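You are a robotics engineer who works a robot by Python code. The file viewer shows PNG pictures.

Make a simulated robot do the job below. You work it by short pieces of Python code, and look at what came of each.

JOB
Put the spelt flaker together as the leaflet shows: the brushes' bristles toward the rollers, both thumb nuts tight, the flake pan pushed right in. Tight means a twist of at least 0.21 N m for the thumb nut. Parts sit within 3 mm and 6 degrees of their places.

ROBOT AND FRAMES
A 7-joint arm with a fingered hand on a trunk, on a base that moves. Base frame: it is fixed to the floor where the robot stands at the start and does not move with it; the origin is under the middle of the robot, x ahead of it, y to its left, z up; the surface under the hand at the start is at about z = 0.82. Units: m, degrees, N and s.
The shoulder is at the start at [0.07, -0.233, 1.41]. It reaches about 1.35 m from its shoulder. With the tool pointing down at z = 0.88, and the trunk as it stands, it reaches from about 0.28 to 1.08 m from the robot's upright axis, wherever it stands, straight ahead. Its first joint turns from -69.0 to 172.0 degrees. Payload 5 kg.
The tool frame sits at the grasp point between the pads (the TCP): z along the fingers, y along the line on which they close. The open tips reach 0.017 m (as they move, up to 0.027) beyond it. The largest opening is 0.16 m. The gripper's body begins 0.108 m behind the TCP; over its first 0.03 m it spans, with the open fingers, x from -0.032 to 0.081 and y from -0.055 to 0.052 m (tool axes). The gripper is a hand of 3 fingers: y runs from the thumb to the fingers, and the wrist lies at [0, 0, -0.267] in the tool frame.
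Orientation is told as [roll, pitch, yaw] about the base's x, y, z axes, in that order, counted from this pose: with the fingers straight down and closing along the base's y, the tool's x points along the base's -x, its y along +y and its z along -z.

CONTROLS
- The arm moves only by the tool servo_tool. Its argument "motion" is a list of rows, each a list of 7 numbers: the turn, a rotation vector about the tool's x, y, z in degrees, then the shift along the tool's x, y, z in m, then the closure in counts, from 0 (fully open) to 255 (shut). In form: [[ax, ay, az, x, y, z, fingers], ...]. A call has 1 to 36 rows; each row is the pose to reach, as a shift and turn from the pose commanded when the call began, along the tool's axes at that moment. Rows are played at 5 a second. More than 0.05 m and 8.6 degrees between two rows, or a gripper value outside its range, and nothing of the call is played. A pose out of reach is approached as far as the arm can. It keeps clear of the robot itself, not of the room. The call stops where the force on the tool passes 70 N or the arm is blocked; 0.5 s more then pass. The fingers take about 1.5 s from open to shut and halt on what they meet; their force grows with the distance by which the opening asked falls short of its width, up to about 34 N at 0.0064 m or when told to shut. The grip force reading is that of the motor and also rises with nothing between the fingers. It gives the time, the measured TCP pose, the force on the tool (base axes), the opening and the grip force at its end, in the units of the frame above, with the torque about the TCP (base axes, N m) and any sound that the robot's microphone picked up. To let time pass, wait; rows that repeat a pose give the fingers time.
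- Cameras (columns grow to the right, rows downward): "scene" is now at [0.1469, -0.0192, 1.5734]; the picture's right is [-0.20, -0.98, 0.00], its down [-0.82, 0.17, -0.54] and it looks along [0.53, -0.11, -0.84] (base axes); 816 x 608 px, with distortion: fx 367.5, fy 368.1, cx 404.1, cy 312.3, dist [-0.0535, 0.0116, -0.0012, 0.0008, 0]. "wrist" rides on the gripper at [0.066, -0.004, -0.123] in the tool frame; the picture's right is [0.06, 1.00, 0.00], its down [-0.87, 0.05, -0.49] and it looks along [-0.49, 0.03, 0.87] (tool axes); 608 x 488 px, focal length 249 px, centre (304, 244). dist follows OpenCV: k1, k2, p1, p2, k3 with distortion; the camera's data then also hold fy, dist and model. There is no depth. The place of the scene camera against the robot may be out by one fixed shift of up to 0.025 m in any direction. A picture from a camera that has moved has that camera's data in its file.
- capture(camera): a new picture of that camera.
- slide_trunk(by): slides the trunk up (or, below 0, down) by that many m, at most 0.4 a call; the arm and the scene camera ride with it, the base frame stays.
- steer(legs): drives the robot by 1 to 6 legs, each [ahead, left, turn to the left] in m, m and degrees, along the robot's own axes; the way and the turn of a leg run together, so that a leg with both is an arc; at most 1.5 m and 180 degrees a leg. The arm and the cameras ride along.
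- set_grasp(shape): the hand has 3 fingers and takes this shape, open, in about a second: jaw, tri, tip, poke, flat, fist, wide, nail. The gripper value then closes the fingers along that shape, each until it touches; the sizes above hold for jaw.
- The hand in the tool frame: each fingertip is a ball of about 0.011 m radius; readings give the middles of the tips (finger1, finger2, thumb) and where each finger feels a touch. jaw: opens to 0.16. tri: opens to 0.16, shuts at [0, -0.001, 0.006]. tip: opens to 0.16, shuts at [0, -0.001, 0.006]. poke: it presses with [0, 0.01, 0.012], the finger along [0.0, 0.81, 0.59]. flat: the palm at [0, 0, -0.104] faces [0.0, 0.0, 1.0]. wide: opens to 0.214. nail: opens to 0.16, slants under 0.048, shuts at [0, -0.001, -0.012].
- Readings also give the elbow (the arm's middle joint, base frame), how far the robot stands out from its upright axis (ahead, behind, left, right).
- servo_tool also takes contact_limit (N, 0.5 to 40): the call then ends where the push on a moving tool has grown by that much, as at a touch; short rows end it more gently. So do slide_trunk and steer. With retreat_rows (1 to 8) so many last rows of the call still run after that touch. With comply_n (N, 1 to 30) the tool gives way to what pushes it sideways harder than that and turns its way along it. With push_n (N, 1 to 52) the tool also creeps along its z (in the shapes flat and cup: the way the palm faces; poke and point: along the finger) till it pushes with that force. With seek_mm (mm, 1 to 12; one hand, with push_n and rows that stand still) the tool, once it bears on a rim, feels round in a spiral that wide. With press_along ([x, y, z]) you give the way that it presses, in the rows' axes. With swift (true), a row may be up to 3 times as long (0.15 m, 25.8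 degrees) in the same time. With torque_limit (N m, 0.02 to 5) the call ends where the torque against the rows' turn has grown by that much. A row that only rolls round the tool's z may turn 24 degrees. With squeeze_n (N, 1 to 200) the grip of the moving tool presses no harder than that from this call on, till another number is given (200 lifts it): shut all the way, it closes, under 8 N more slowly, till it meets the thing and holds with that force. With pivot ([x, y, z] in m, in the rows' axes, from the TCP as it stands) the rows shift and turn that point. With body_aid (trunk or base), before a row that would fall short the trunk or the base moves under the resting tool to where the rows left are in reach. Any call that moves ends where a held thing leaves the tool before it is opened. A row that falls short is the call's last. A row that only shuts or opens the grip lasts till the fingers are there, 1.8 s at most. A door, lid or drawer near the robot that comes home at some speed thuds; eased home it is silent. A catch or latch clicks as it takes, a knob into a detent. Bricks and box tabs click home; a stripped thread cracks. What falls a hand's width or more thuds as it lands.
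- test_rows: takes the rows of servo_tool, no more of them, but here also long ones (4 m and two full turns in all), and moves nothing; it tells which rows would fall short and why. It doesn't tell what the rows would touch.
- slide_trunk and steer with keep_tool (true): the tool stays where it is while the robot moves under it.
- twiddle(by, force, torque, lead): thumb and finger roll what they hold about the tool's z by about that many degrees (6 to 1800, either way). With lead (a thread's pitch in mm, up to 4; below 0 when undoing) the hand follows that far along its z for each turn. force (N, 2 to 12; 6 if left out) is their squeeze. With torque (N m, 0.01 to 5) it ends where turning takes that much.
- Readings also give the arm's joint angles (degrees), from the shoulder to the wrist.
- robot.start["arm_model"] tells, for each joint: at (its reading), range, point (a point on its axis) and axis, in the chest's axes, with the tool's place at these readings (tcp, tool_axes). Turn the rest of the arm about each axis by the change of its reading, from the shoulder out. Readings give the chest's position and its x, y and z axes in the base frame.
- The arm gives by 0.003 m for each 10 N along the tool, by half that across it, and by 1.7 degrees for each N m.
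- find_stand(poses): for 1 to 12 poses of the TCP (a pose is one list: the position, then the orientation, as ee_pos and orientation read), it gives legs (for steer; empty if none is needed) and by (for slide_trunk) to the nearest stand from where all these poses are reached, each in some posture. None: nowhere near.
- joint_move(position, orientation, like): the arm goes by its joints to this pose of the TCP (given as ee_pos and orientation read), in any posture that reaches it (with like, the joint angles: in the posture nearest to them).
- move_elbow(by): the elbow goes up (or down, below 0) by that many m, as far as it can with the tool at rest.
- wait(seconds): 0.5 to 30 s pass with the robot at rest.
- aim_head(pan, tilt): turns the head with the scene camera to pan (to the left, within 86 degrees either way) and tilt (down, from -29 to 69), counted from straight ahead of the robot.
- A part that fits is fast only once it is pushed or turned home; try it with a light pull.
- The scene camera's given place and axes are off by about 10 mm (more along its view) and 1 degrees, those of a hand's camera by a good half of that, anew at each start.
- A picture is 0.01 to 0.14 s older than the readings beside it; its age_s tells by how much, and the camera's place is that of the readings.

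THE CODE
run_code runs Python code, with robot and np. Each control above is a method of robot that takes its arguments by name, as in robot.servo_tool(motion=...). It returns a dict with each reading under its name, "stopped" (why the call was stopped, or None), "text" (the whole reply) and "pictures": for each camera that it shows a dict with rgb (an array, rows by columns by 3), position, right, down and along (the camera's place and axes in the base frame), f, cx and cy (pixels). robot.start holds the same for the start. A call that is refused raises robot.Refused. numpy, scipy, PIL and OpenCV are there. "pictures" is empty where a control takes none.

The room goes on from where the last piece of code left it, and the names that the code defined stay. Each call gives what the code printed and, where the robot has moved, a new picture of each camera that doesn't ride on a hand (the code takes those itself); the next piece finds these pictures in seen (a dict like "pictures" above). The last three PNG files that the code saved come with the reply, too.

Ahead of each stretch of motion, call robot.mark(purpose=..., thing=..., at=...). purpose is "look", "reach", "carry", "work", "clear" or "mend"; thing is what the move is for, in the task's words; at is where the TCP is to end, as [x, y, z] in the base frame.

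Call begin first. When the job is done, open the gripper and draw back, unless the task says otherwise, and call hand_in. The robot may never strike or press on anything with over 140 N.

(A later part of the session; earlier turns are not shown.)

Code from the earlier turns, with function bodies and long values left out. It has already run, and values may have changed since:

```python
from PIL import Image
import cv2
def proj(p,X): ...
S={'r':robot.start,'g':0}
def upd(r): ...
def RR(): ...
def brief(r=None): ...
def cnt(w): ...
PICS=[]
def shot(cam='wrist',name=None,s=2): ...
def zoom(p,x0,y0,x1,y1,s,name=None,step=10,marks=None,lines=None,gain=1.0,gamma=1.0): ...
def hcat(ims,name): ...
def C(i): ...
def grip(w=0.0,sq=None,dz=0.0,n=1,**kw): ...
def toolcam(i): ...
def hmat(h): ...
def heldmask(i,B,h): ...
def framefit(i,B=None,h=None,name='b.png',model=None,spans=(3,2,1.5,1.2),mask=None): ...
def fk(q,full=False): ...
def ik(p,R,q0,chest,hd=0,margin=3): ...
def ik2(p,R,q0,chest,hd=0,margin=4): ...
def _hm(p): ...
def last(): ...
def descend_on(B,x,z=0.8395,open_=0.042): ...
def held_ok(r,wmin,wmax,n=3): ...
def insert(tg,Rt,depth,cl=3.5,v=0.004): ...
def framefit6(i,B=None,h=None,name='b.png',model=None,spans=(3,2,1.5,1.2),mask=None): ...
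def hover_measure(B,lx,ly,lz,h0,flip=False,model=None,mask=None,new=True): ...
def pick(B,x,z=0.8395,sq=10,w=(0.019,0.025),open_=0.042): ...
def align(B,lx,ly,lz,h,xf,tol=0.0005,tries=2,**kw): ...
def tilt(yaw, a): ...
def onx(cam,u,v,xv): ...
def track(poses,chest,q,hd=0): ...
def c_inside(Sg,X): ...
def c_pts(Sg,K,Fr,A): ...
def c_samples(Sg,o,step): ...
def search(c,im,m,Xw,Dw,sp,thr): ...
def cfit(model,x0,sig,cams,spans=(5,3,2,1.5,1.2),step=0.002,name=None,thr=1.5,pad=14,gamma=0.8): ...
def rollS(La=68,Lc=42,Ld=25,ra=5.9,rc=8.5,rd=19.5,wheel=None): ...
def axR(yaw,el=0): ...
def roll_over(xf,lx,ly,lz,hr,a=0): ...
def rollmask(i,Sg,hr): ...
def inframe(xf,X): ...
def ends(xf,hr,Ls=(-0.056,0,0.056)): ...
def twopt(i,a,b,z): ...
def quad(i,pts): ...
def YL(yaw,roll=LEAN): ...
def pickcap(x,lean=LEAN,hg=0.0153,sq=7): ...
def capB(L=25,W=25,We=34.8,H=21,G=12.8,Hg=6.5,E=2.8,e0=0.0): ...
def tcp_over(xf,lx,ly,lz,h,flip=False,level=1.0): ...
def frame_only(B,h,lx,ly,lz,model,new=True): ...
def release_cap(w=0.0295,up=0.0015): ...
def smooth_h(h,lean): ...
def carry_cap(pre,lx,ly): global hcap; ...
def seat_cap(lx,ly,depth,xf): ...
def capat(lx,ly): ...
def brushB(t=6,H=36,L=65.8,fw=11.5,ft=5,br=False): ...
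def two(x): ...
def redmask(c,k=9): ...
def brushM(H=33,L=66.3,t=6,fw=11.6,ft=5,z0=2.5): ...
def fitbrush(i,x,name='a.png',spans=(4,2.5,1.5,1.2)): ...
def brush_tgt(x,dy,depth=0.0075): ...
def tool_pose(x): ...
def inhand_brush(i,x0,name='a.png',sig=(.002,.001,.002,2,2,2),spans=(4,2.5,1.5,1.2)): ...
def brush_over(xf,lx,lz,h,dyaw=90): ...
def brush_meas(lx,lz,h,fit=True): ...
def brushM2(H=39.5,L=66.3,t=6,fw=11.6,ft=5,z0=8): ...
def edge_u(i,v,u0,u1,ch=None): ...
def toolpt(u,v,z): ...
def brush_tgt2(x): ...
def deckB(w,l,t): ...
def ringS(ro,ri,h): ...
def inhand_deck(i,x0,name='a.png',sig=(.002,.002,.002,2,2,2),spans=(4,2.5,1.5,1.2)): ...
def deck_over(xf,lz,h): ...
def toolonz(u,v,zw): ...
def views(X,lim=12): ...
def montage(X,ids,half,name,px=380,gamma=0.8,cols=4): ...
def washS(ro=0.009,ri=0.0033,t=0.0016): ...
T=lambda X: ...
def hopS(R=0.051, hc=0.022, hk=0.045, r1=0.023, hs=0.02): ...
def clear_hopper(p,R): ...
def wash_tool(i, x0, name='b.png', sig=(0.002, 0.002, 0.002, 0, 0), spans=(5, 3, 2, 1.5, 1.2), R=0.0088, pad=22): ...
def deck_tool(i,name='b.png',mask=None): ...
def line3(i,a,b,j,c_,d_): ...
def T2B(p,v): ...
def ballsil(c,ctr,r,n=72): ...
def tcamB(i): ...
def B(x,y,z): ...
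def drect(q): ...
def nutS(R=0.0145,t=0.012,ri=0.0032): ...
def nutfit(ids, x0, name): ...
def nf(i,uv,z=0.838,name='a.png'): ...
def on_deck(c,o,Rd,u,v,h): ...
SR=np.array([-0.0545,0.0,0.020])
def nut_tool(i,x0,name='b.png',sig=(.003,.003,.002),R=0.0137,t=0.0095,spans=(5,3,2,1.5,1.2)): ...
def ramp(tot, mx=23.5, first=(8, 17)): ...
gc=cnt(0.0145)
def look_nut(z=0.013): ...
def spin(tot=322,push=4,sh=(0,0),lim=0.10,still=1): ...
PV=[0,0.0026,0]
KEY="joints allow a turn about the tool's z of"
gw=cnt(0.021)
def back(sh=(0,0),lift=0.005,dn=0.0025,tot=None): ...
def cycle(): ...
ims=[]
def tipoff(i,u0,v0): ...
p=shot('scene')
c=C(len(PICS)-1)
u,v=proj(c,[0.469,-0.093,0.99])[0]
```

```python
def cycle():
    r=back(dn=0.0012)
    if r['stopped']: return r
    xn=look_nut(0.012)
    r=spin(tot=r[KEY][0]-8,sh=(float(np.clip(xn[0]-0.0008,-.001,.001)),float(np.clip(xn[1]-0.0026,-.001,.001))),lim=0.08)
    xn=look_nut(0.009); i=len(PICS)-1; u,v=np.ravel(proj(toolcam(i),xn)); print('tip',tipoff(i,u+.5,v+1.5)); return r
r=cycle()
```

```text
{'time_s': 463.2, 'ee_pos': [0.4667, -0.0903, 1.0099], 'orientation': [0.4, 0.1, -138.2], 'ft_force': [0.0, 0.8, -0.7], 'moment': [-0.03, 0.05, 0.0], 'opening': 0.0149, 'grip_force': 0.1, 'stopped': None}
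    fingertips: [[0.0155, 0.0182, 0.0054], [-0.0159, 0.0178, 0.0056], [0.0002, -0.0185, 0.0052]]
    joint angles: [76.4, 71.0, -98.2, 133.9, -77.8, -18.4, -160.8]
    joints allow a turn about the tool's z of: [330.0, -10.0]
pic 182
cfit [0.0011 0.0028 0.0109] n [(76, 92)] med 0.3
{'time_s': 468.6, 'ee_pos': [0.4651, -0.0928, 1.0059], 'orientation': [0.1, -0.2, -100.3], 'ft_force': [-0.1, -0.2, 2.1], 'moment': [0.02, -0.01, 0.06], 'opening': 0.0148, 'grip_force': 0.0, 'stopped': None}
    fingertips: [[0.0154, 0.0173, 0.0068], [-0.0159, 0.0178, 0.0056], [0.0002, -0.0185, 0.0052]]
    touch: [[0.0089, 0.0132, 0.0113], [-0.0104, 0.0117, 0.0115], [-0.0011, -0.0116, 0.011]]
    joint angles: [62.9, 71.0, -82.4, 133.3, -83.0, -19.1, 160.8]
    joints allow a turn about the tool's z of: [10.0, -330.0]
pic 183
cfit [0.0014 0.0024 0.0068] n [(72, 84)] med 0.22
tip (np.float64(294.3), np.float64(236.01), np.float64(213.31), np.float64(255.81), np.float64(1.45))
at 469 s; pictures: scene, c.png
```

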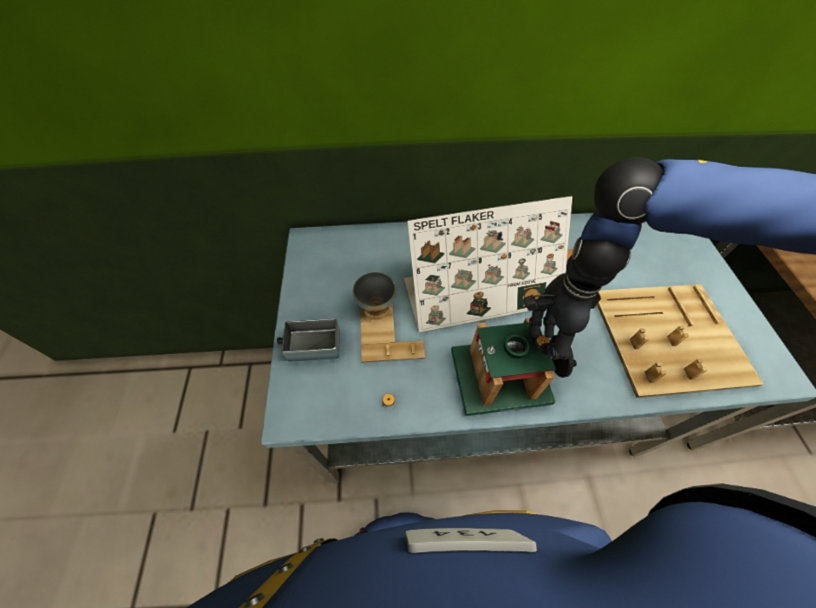

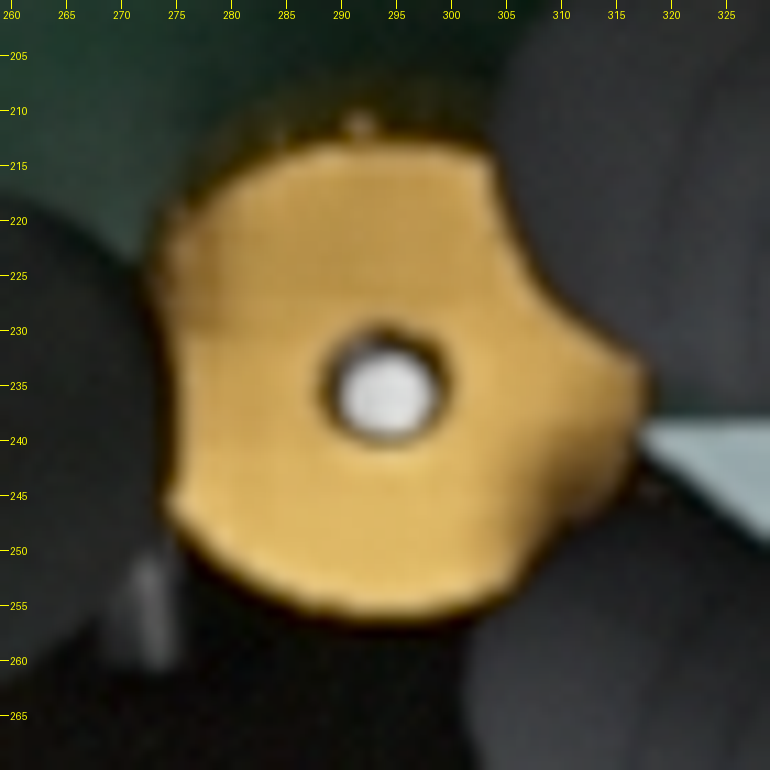

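```python
gc=cnt(0.0127)
def yawnow(): 
    y=S['r']['orientation'][2]; return y
def cycle2(y_hi=143,y_lo=-102,lim=0.08):
    r=back(dn=0.0,lift=0.0055,tot=y_hi-yawnow())
    if r['stopped']: return r
    xn=look_nut(0.012)
    r=spin(tot=y_hi-y_lo,sh=(float(np.clip(xn[0]-0.0008,-.001,.001)),float(np.clip(xn[1]-0.0026,-.001,.001))),lim=lim,push=4.5)
    xn=look_nut(0.009); i=len(PICS)-1; u,v=np.ravel(proj(toolcam(i),xn)); print('tip',tipoff(i,u+.5,v+1.5)); return r
r=cycle2()
```

```text
{'time_s': 472.0, 'ee_pos': [0.4713, -0.0903, 1.0092], 'orientation': [0.1, 0.1, 143.3], 'ft_force': [0.1, 0.3, 0.2], 'moment': [0.01, -0.03, 0.01], 'opening': 0.0139, 'grip_force': 0.0, 'stopped': None}
    fingertips: [[0.0156, 0.0173, 0.0053], [-0.015, 0.0167, 0.0069], [0.0001, -0.0183, 0.0033]]
    joint angles: [76.9, 70.8, -98.1, 133.4, -78.1, -17.5, -82.2]
    joints allow a turn about the tool's z of: [250.0, -80.0]
pic 184
cfit [0.0004 0.0021 0.0134] n [(75, 86)] med 0.31
{'time_s': 476.4, 'ee_pos': [0.4659, -0.0913, 1.0062], 'orientation': [0.1, -0.2, -102.2], 'ft_force': [1.5, -2.6, 4.1], 'moment': [-0.04, -0.02, 0.05], 'opening': 0.0138, 'grip_force': 5.1, 'stopped': None}
    fingertips: [[0.0146, 0.0149, 0.006], [-0.0149, 0.0176, 0.0058], [0.0001, -0.0183, 0.0033]]
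    touch: [[0.0089, 0.0108, 0.012], [-0.012, 0.0115, 0.012], [-0.0003, -0.011, 0.0122]]
    joint angles: [66.0, 71.1, -85.8, 133.4, -81.9, -18.7, 162.8]
    joints allow a turn about the tool's z of: [10.0, -330.0]
pic 185
cfit [0.0005 0.0016 0.0079] n [(60, 77)] med 0.26
tip (np.float64(292.7), np.float64(236.99), np.float64(213.19), np.float64(256.56), np.float64(2.12))
at 476 s; pictures: scene, c.png
```

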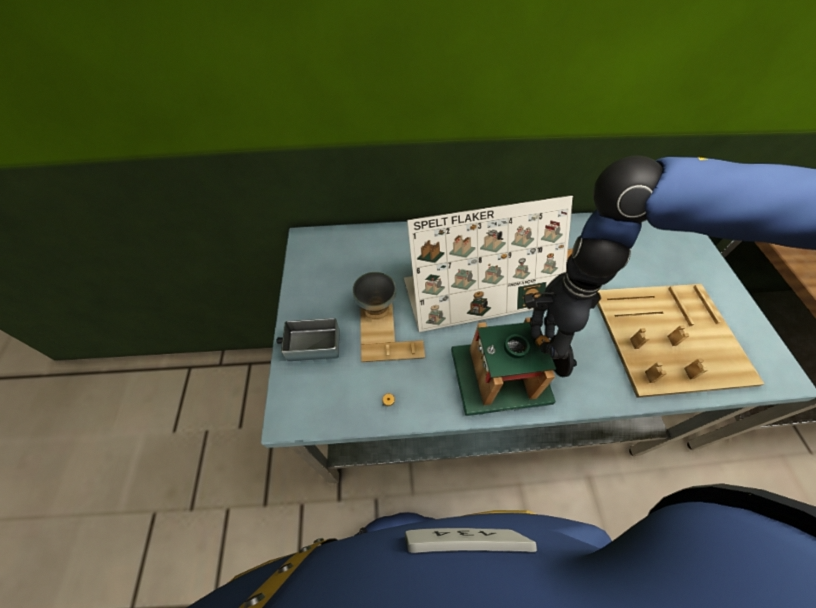

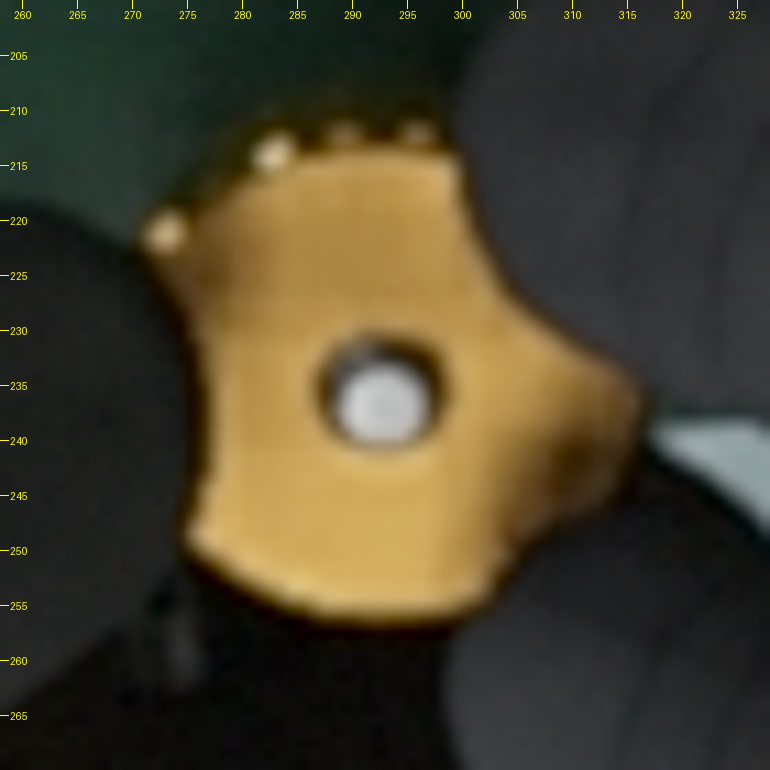

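```python
r=cycle2()
```

```text
{'time_s': 480.0, 'ee_pos': [0.4702, -0.09, 1.0097], 'orientation': [-0.1, 0.6, 143.6], 'ft_force': [0.3, -0.3, 0.1], 'moment': [0.01, 0.0, 0.01], 'opening': 0.0126, 'grip_force': 0.1, 'stopped': None}
    fingertips: [[0.0156, 0.0167, 0.0062], [-0.0149, 0.0176, 0.0058], [-0.0003, -0.0167, 0.0039]]
    joint angles: [75.7, 70.7, -97.0, 133.6, -78.3, -18.3, -82.4]
    joints allow a turn about the tool's z of: [250.0, -80.0]
pic 186
cfit [0.0005 0.0021 0.0138] n [(67, 80)] med 0.31
{'time_s': 484.3, 'ee_pos': [0.4673, -0.0909, 1.0055], 'orientation': [0.1, -0.4, -101.7], 'ft_force': [-2.1, -1.9, 3.8], 'moment': [-0.02, 0.05, 0.03], 'opening': 0.0126, 'grip_force': 0.1, 'stopped': None}
    fingertips: [[0.0156, 0.0167, 0.0062], [-0.0146, 0.0189, 0.0069], [-0.0001, -0.018, 0.0042]]
    touch: [-, [-0.0107, 0.0125, 0.0122], [-0.0003, -0.0114, 0.0119]]
    joint angles: [65.1, 70.8, -84.9, 133.3, -82.4, -19.0, 162.5]
    joints allow a turn about the tool's z of: [10.0, -330.0]
pic 187
cfit [0.     0.0017 0.0088] n [(58, 81)] med 0.24
tip (np.float64(292.9), np.float64(237.6), np.float64(213.44), np.float64(256.44), np.float64(2.67))
at 484 s; pictures: scene, c.png
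```

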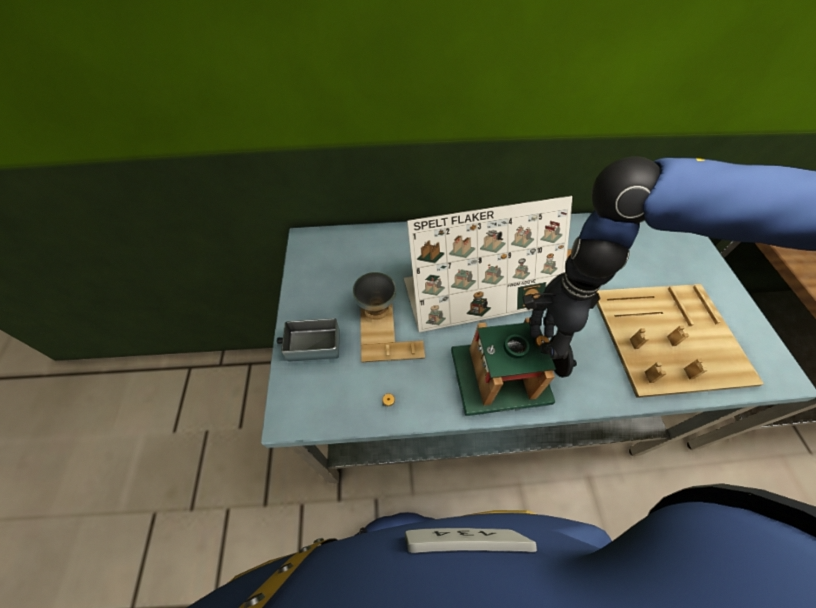

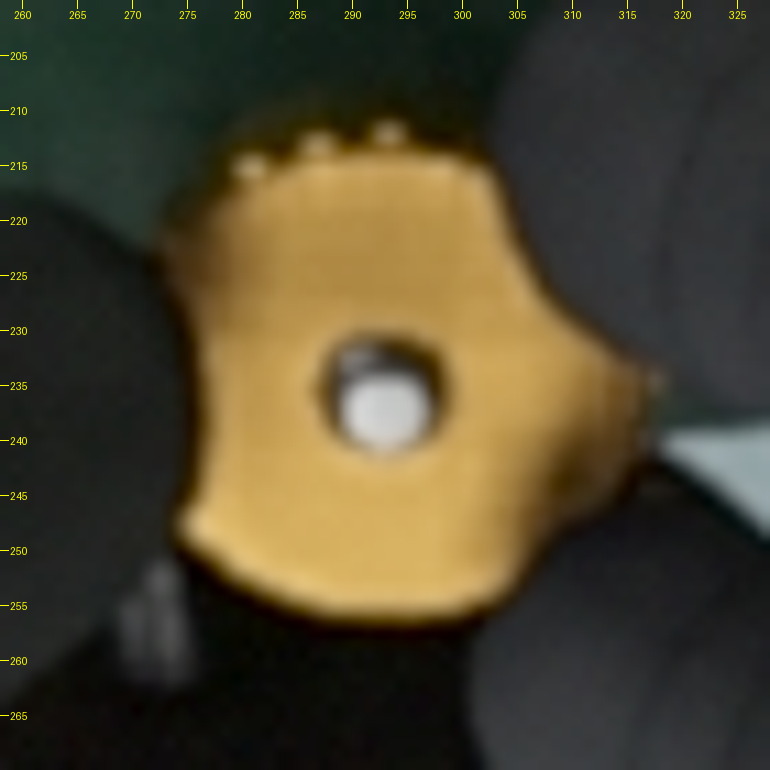

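```python
r=cycle2(lim=0.07)
```

```text
{'time_s': 487.7, 'ee_pos': [0.469, -0.0906, 1.0104], 'orientation': [0.1, 0.3, 143.1], 'ft_force': [-4.2, -1.4, -1.5], 'moment': [-0.04, 0.09, -0.06], 'opening': 0.0121, 'grip_force': 0.1, 'stopped': None}
    fingertips: [[0.015, 0.016, 0.0053], [-0.0152, 0.0148, 0.0062], [-0.0007, -0.0106, 0.0022]]
    touch: [[0.0095, 0.0146, 0.0171], [-0.0091, 0.0121, 0.0173], -]
    joint angles: [79.4, 70.6, -101.1, 133.5, -77.1, -17.4, -82.0]
    joints allow a turn about the tool's z of: [250.0, -90.0]
pic 188
cfit [0.0018 0.002  0.0129] n [(62, 74)] med 0.18
{'time_s': 492.0, 'ee_pos': [0.4687, -0.0914, 1.0066], 'orientation': [0.2, -0.3, -102.0], 'ft_force': [-2.3, -2.6, 4.4], 'moment': [-0.01, 0.07, 0.06], 'opening': 0.0122, 'grip_force': 0.0, 'stopped': None}
    fingertips: [[0.0147, 0.017, 0.0066], [-0.0152, 0.0173, 0.0056], [-0.0002, -0.0171, 0.0052]]
    touch: [-, [-0.0113, 0.0121, 0.0131], [-0.0001, -0.0118, 0.0134]]
    joint angles: [68.1, 70.9, -88.2, 133.5, -81.5, -18.8, 163.1]
    joints allow a turn about the tool's z of: [10.0, -330.0]
pic 189
cfit [0.0001 0.0007 0.0089] n [(68, 81)] med 0.28
tip (np.float64(291.1), np.float64(237.45), np.float64(213.31), np.float64(255.81), np.float64(2.89))
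at 492 s; pictures: scene, c.png
```

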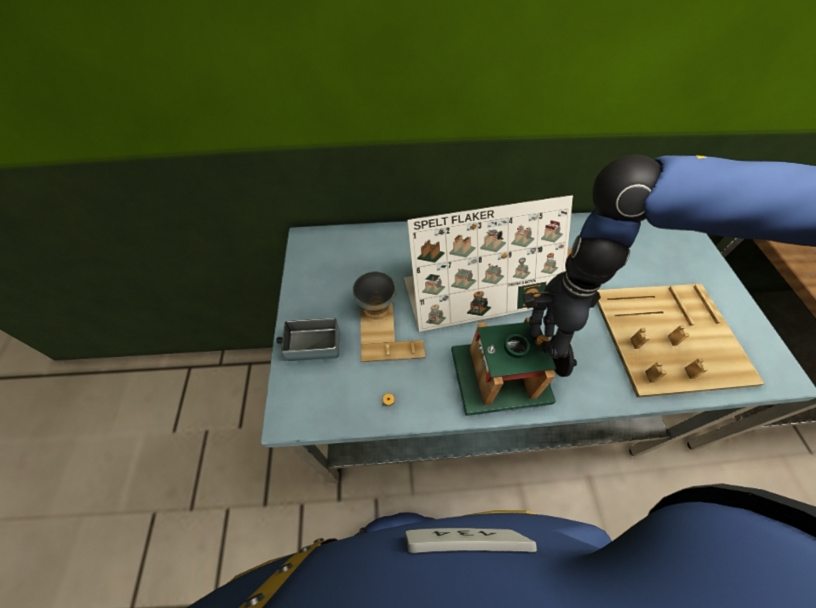

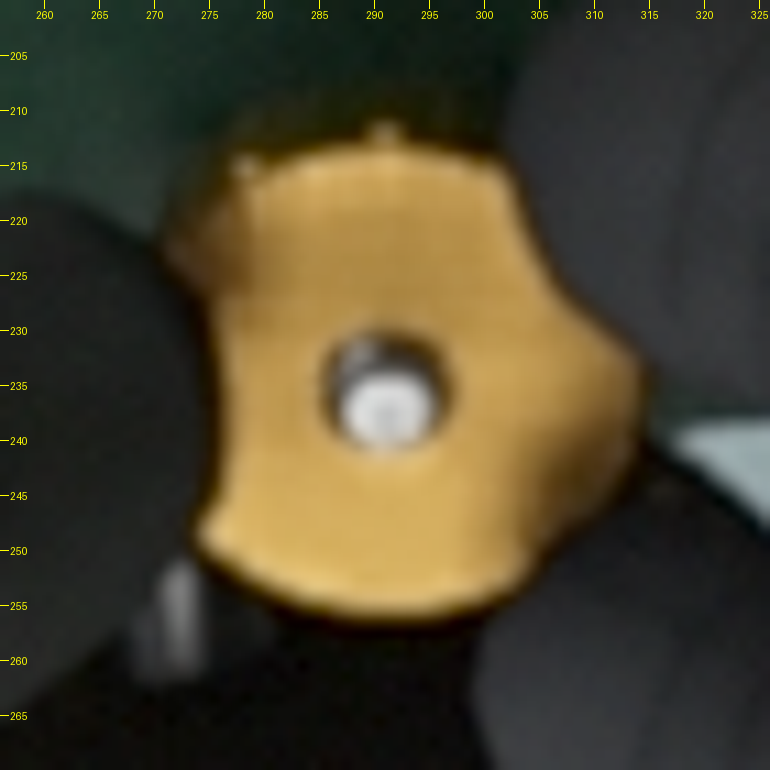

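```python
go_=cnt(0.027)
A=ramp(-(130-yawnow()))
rows=[[0,0,0,0,-0.001,-0.004,go_]]+[[0,0,a,0,-0.0015,-0.007+(0.003 if k==len(A)-1 else 0),go_] for k,a in enumerate(A)]
r=upd(robot.servo_tool(motion=rows,pivot=PV,squeeze_n=18)); S['g']=go_; brief(r)
p=shot('wrist','a.png'); i=len(PICS)-1
xn=nut_tool(i,[0,0.003,0.014],name='c.png')
o,Rd=deck_tool(i,name='b.png'); print(np.round((o+Rd@SR)*1000,1))
c=toolcam(i); u,v=np.ravel(proj(c,xn)); print(tipoff(i,u+.5,v+2.5))
for h in (0.015,0.016,0.017,0.018): print(h,np.round(on_deck(c,o,Rd,u+.5,v+.5,h)*1000,1))
```

```text
{'time_s': 495.1, 'ee_pos': [0.4704, -0.0907, 1.0096], 'orientation': [0.1, 0.2, 130.2], 'ft_force': [-0.3, -0.8, 0.0], 'moment': [0.02, 0.05, 0.02], 'opening': 0.0267, 'grip_force': 0.1, 'stopped': None}
    fingertips: [[0.0148, 0.0242, 0.0069], [-0.015, 0.0239, 0.0063], [0.0003, -0.0264, 0.0049]]
    joint angles: [77.9, 70.5, -99.7, 133.3, -77.4, -17.7, -69.2]
    joints allow a turn about the tool's z of: [240.0, -100.0]
pic 190
cfit [0.0018 0.0032 0.0131] n [(114, 128)] med 0.26
fit [-0.0384 -0.0359  0.0309 -0.3482 -0.0914 -0.1217] n [(131, 147)] med 0.21
[ 0.6  2.2 10.9]
(np.float64(296.2), np.float64(231.7), np.float64(208.44), np.float64(250.56), np.float64(2.2))
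0.015 [-55.    0.9  15. ]
0.016 [-55.3   0.5  16. ]
0.017 [-55.7   0.2  17. ]
0.018 [-56.   -0.2  18. ]
at 495 s; pictures: scene, a.png, c.png, b.png
```

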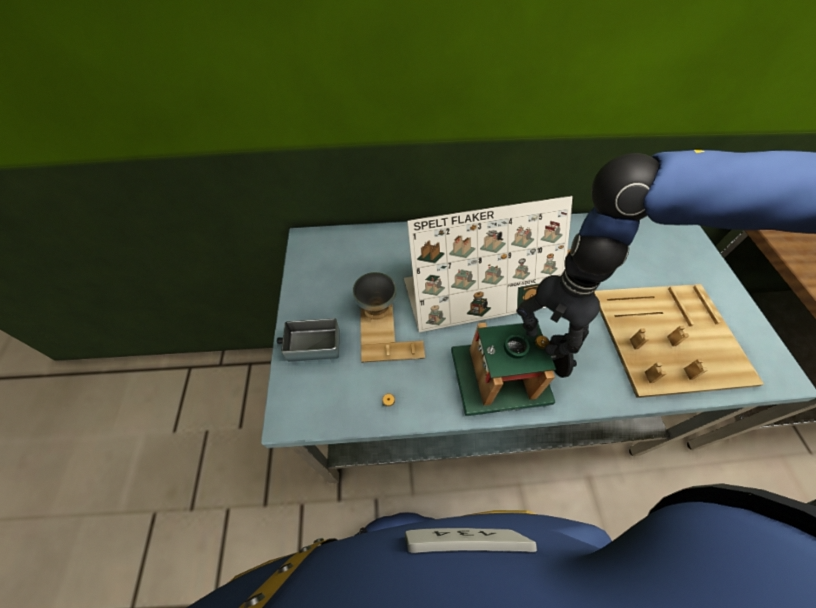

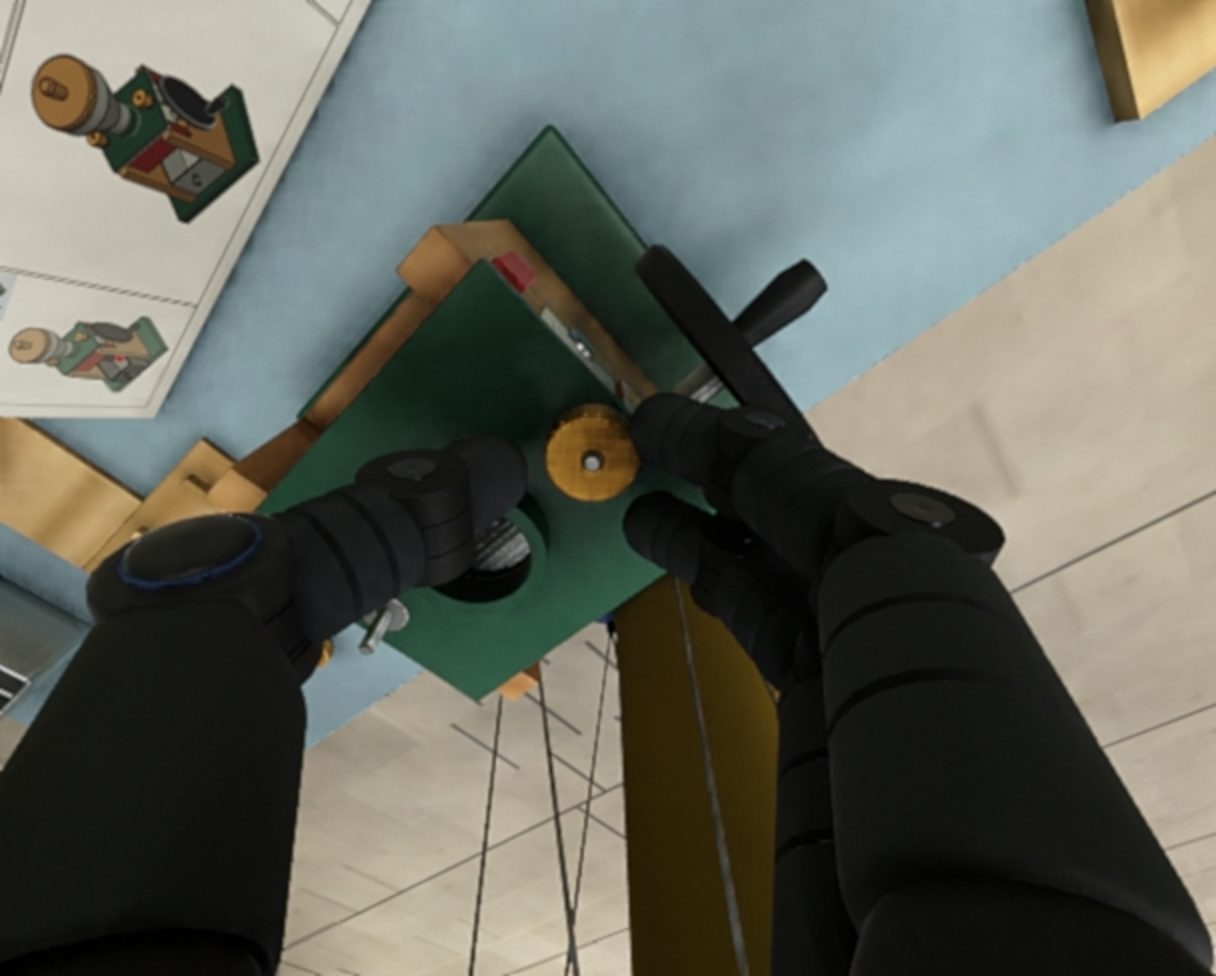

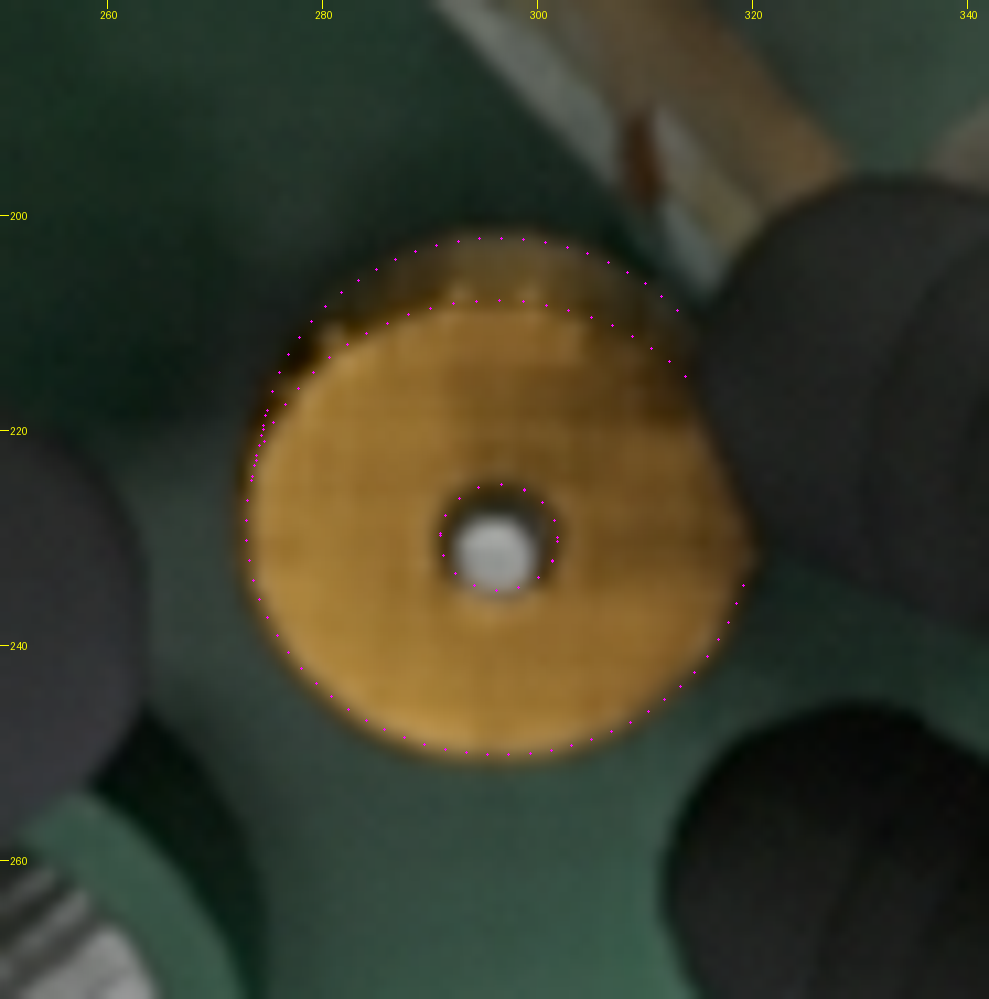

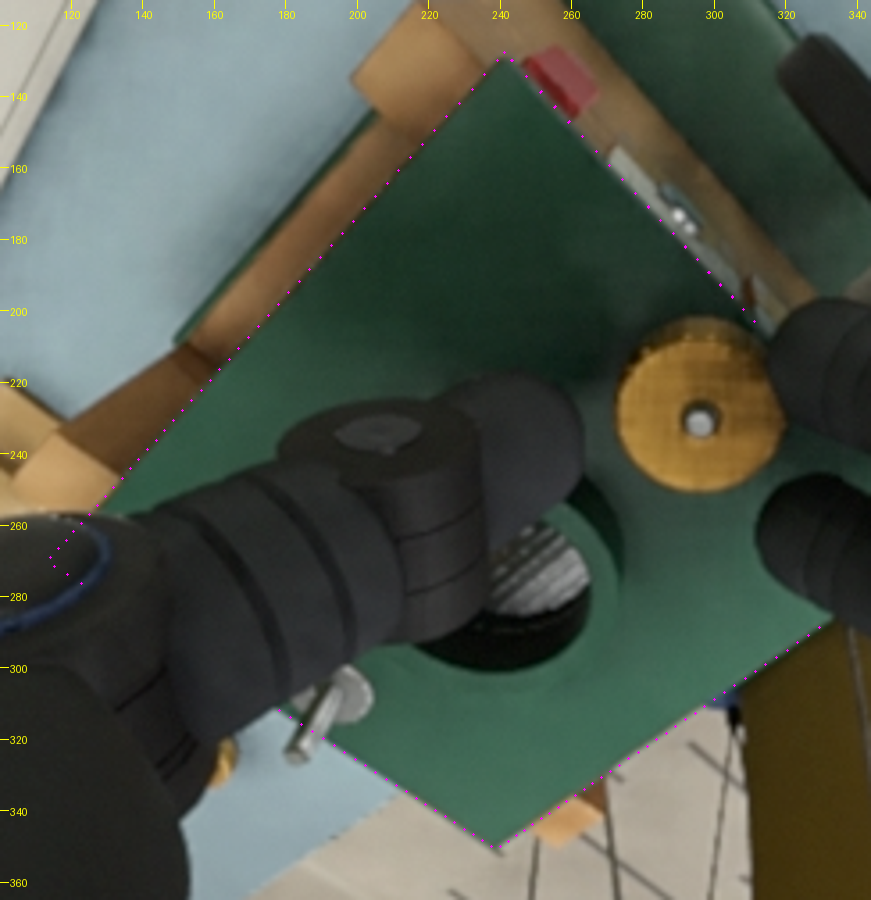

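```python
r=upd(robot.servo_tool(motion=[[0,0,0,0.0007,0.0002,d,go_] for d in (0.003,0.007,0.010,0.0115)],contact_limit=4)); brief(r)
if not r['stopped']:
    r=grip(0,18,n=2)
    p=shot('wrist'); i=len(PICS)-1; xn=nut_tool(i,[0,0.003,0.003],name='c.png')
    m0=np.array(r['moment'])
    r=upd(robot.servo_tool(motion=[[0,0,a,0,0,0,255] for a in np.arange(2.5,55.1,2.5)],pivot=[0,float(xn[1]),0],torque_limit=0.26)); brief(r)
```

```text
{'time_s': 496.3, 'ee_pos': [0.472, -0.0913, 0.9975], 'orientation': [0.1, 0.2, 129.9], 'ft_force': [-0.2, -0.2, 0.3], 'moment': [-0.01, 0.02, 0.0], 'opening': 0.0267, 'grip_force': 0.0, 'stopped': None}
    fingertips: [[0.0148, 0.0242, 0.0069], [-0.015, 0.0239, 0.0063], [0.0003, -0.0264, 0.0049]]
    joint angles: [76.7, 70.3, -100.0, 132.3, -76.3, -18.7, -69.8]
    joints allow a turn about the tool's z of: [240.0, -100.0]
{'time_s': 498.1, 'ee_pos': [0.4719, -0.0912, 0.9973], 'orientation': [0.1, 0.3, 129.9], 'ft_force': [-1.8, -2.3, 0.8], 'moment': [-0.02, 0.03, 0.02], 'opening': 0.0183, 'grip_force': 18.2, 'stopped': None}
    mean force: [-0.98, -0.56, 0.01]
    fingertips: [[0.015, 0.0193, 0.0059], [-0.0155, 0.0202, 0.0052], [0.0003, -0.018, 0.0046]]
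    touch: [[0.01, 0.0133, 0.0055], [-0.0085, 0.014, 0.0062], [0.0015, -0.0093, 0.0041]]
    joint angles: [76.7, 70.2, -100.0, 132.3, -76.4, -18.7, -69.7]
    joints allow a turn about the tool's z of: [240.0, -100.0]
pic 191
cfit [0.0006 0.0029 0.0016] n [(76, 85)] med 0.22
{'time_s': 504.4, 'ee_pos': [0.4724, -0.0953, 0.9958], 'orientation': [0.0, 0.3, 75.2], 'ft_force': [-3.4, -6.3, -0.3], 'moment': [-0.05, 0.01, 0.22], 'opening': 0.0173, 'grip_force': 18.1, 'stopped': None}
    fingertips: [[0.0145, 0.0162, 0.006], [-0.0155, 0.0202, 0.0052], [0.0003, -0.018, 0.0046]]
    touch: [[0.009, 0.0128, 0.0064], [-0.0106, 0.0142, 0.0057], [-0.0011, -0.0091, 0.0049]]
    joint angles: [74.8, 70.6, -97.8, 132.0, -77.1, -18.8, -15.8]
    joints allow a turn about the tool's z of: [190.0, -150.0]
at 504 s; pictures: scene, c.png
```

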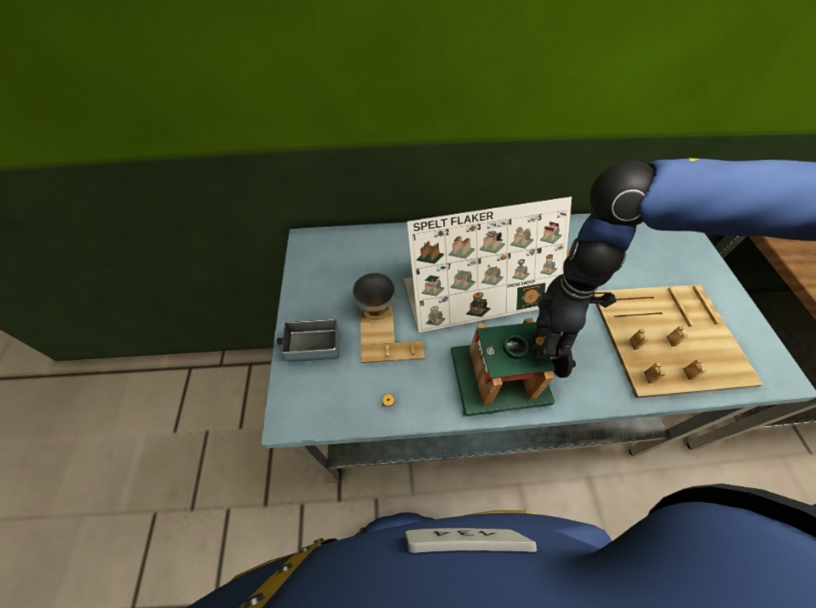

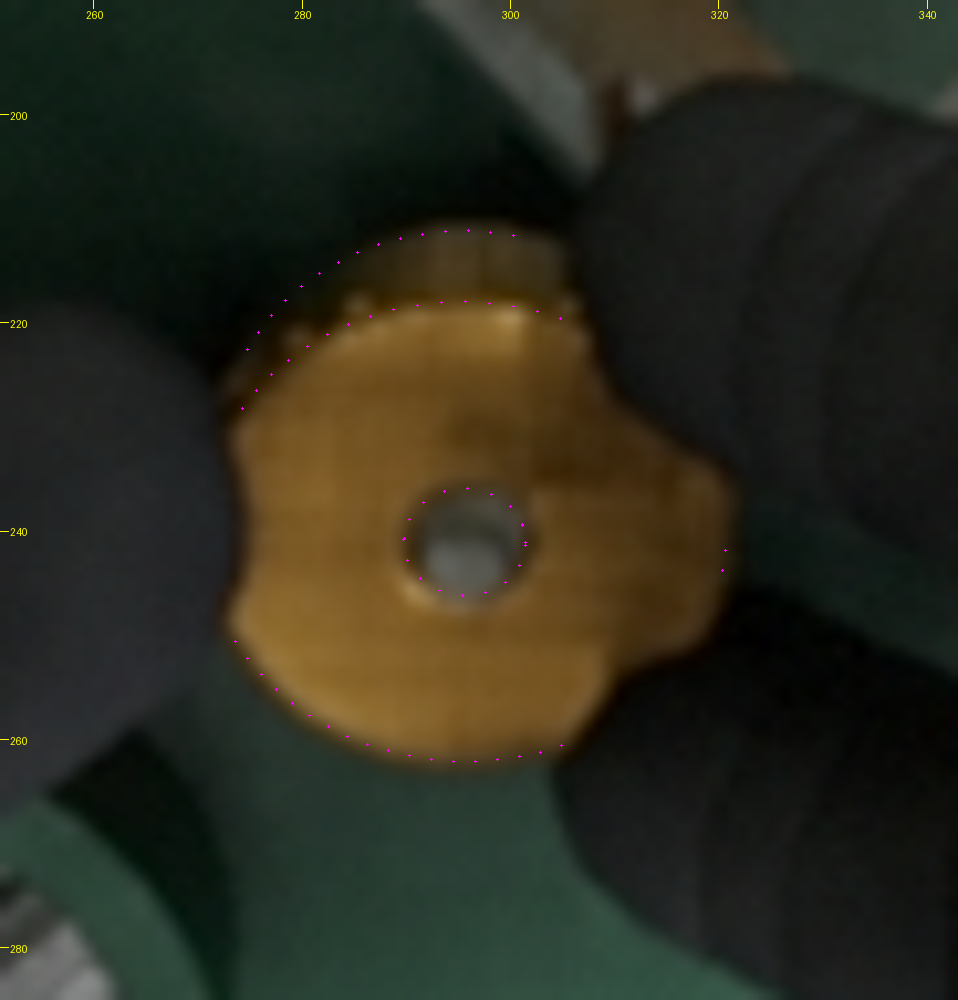

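```python
p=shot('wrist'); i=len(PICS)-1; xn2=nut_tool(i,[0,0.003,0.002],name=None)
hcat([zoom(PICS[k],262,203,332,273,11,None,gain=1.6,gamma=0.7,step=5) for k in (191,i)],'a.png')
print(r['text'])
```

```text
pic 192
cfit [0.0005 0.0029 0.0008] n [(66, 77)] med 0.23
time_s: 504.4
ee_pos: [0.4724, -0.0953, 0.9958]
orientation: [0.0, 0.3, 75.2]
ft_force: [-3.4, -6.3, -0.3]
moment: [-0.05, 0.01, 0.22]
opening: 0.0173
grip_force: 18.1
shape: tip
fingertips: [[0.0145, 0.0162, 0.006], [-0.0155, 0.0202, 0.0052], [0.0003, -0.018, 0.0046]]
touch: [[0.009, 0.0128, 0.0064], [-0.0106, 0.0142, 0.0057], [-0.0011, -0.0091, 0.0049]]
joint angles: [74.8, 70.6, -97.8, 132.0, -77.1, -18.8, -15.8]
elbow: [0.2798, -0.4541, 1.4618]
joints allow a turn about the tool's z of: [190.0, -150.0]
trunk travel left (down, up): [-0.914, 0.026]
robot x, y, heading: [0.0016, 0.2973, -0.2]
stands out: [0.576, 0.28, 0.28, 0.843]
chest position: [0.0051, 0.2895, 1.5266]
chest axes: [[1.0, -0.0033, -0.0026], [0.0033, 1.0, 0.0063], [0.0026, -0.0063, 1.0]]
head pan, tilt: [-11.6, 56.9]
at 504 s; pictures: a.png
```

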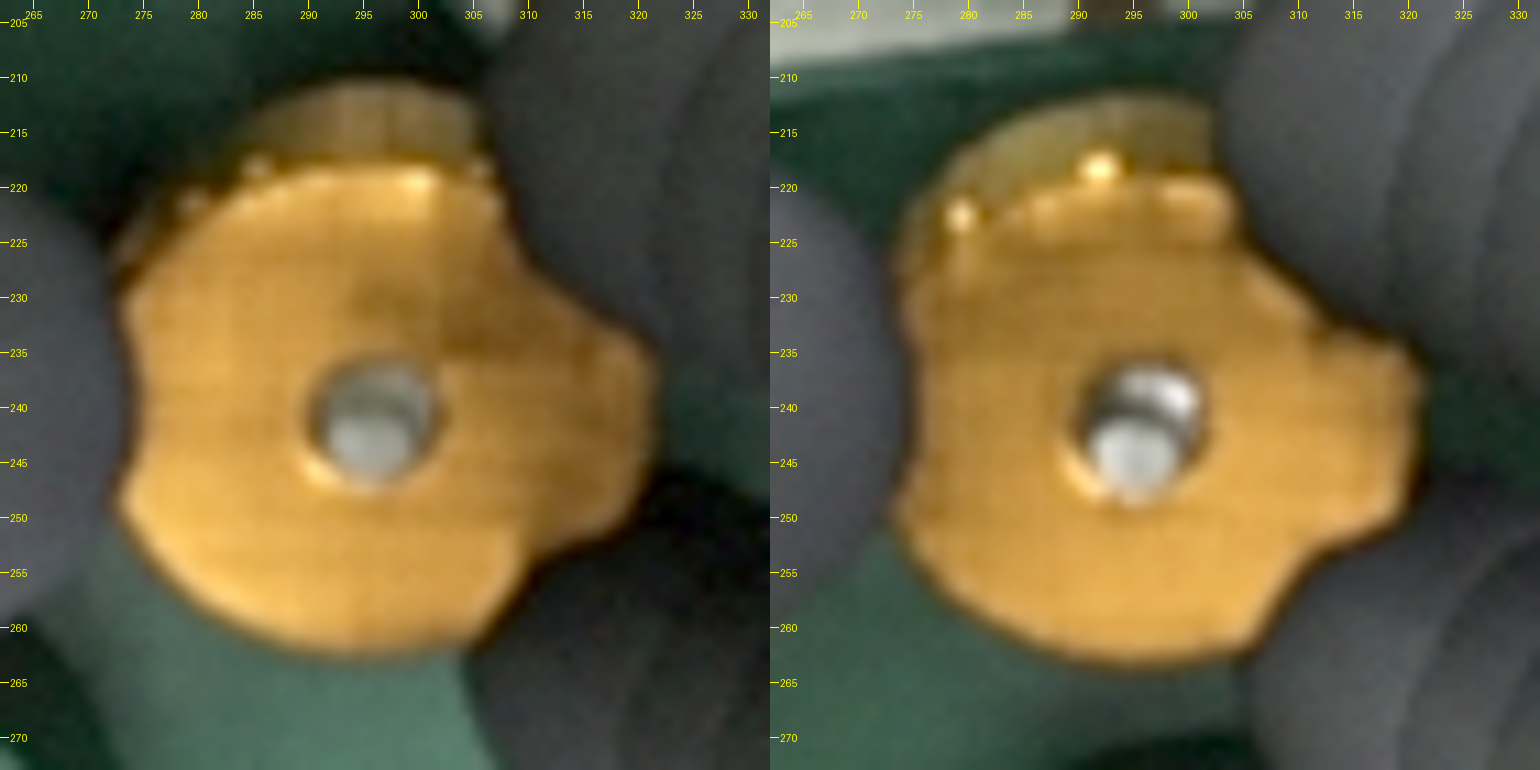

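```python
def regrip_tighten(backdeg,lim,sq=24,step=2.0,sh=(0,0,0)):
    pv=[0,0.003,0]
    rows=[[0,0,0,0,0,0,go_],[0,0,-8,*sh,go_]]+[[0,0,-a,*sh,go_] for a in (backdeg*0.6,backdeg-6,backdeg)]
    r=upd(robot.servo_tool(motion=rows,pivot=pv))
    if r['stopped']: brief(r); return r
    r=upd(robot.servo_tool(motion=[[0,0,0,0,0,0,255]]*2,squeeze_n=sq)); S['g']=255; brief(r)
    shot('wrist')
    r=upd(robot.servo_tool(motion=[[0,0,a,0,0,0,255] for a in np.arange(step,backdeg+.1,step)],pivot=pv,torque_limit=lim)); brief(r)
    shot('wrist'); i=len(PICS)-1
    hcat([zoom(PICS[k],262,203,332,273,11,None,gain=1.6,gamma=0.7,step=5) for k in (i-1,i)],'a.png')
    F=np.array(r['ft_force']); print('nut torque',r['moment'][2]-np.cross(RR()@np.array(pv),F)[2])
    return r
r=regrip_tighten(42,0.28,sh=(0.0005,0,-0.0005))
```

```text
{'time_s': 508.4, 'ee_pos': [0.4711, -0.0918, 0.9991], 'orientation': [0.0, 0.1, 117.1], 'ft_force': [0.1, 0.4, 0.7], 'moment': [-0.02, -0.03, -0.03], 'opening': 0.0199, 'grip_force': 17.0, 'stopped': None}
    mean force: [-0.01, -0.04, 0.32]
    fingertips: [[0.0151, 0.0192, 0.0061], [-0.0153, 0.0183, 0.0043], [0.0002, -0.019, 0.0046]]
    touch: [[0.0089, 0.013, 0.0057], [-0.0098, 0.0134, 0.0062], [-0.0003, -0.0099, 0.0056]]
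    joint angles: [75.1, 70.5, -98.3, 132.2, -76.6, -18.9, -57.3]
    joints allow a turn about the tool's z of: [230.0, -110.0]
pic 193
{'time_s': 512.6, 'ee_pos': [0.472, -0.0947, 1.0006], 'orientation': [-0.6, 0.5, 91.4], 'ft_force': [-2.6, -2.6, 0.6], 'moment': [-0.05, -0.1, 0.11], 'opening': 0.0182, 'grip_force': 24.2, 'stopped': 'stopped in row 14: the torque grew by the amount asked; the commanded pose is now the measured one'}
    fingertips: [[0.0153, 0.0156, 0.0059], [-0.0152, 0.0215, 0.0066], [-0.0001, -0.0179, 0.0032]]
    touch: [[0.0088, 0.0126, 0.007], [-0.0108, 0.0146, 0.0077], [-0.0005, -0.0102, 0.0068]]
    joint angles: [74.0, 70.8, -96.7, 132.4, -77.4, -19.5, -31.7]
    joints allow a turn about the tool's z of: [200.0, -140.0]
    stopped in row 14: the torque grew by the amount asked; the commanded pose is now the measured one
pic 194
nut torque 0.10239404645619976
at 513 s; pictures: scene, a.png
```

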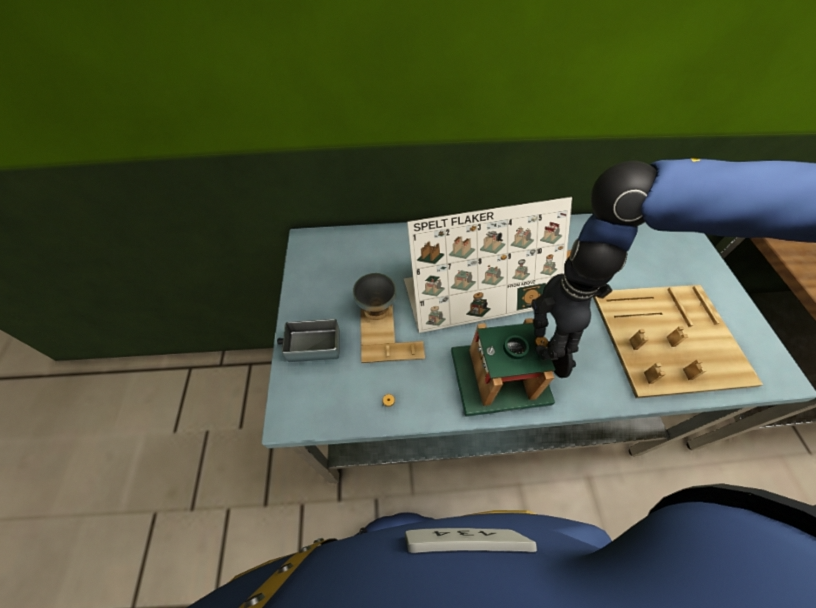

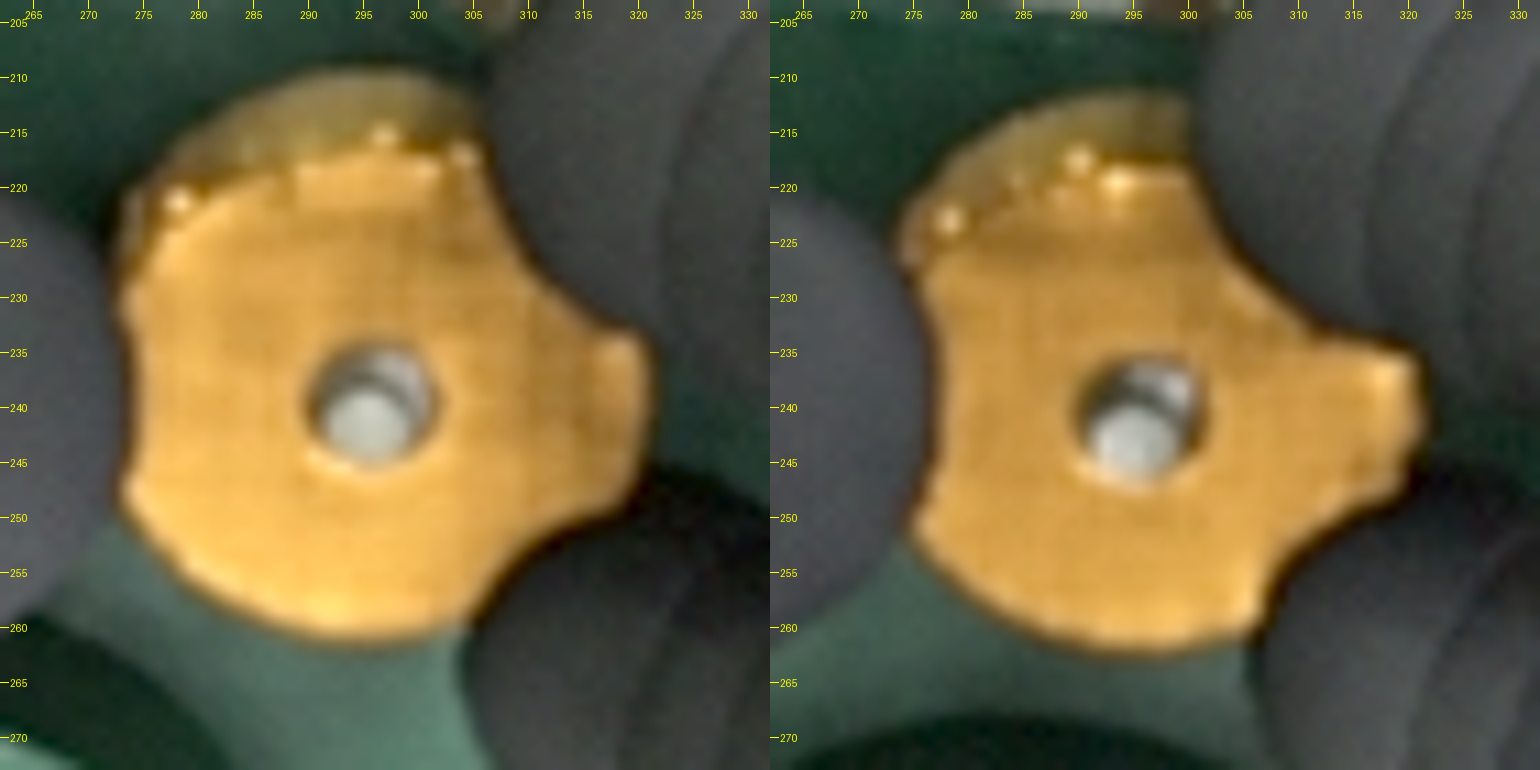

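```python
pv=[0,0.003,0]
r=upd(robot.servo_tool(motion=[[0,0,a,0,0,0,255] for a in (2,4,6,8,10,11)],pivot=pv,torque_limit=0.27)); brief(r)
F=np.array(r['ft_force']); print('nut torque',r['moment'][2]-np.cross(RR()@np.array(pv),F)[2], r.get('sound'))
shot('wrist'); i=len(PICS)-1
hcat([zoom(PICS[k],262,203,332,273,11,None,gain=1.6,gamma=0.7,step=5) for k in (i-1,i)],'a.png')
```

```text
{'time_s': 514.7, 'ee_pos': [0.4712, -0.0957, 1.0006], 'orientation': [-0.8, 0.2, 80.1], 'ft_force': [-2.4, -4.1, 4.3], 'moment': [-0.02, 0.01, 0.1], 'opening': 0.0182, 'grip_force': 9.3, 'stopped': None}
    fingertips: [[0.0148, 0.0175, 0.0061], [-0.0152, 0.0224, 0.0056], [0.0007, -0.0188, 0.0041]]
    touch: [[0.0093, 0.0119, 0.0087], [-0.0099, 0.015, 0.0078], [-0.0011, -0.0094, 0.0081]]
    joint angles: [73.5, 71.1, -96.0, 132.5, -77.5, -19.6, -20.7]
    joints allow a turn about the tool's z of: [190.0, -150.0]
nut torque 0.08664681014842691 None
pic 195
at 515 s; pictures: scene, a.png
```

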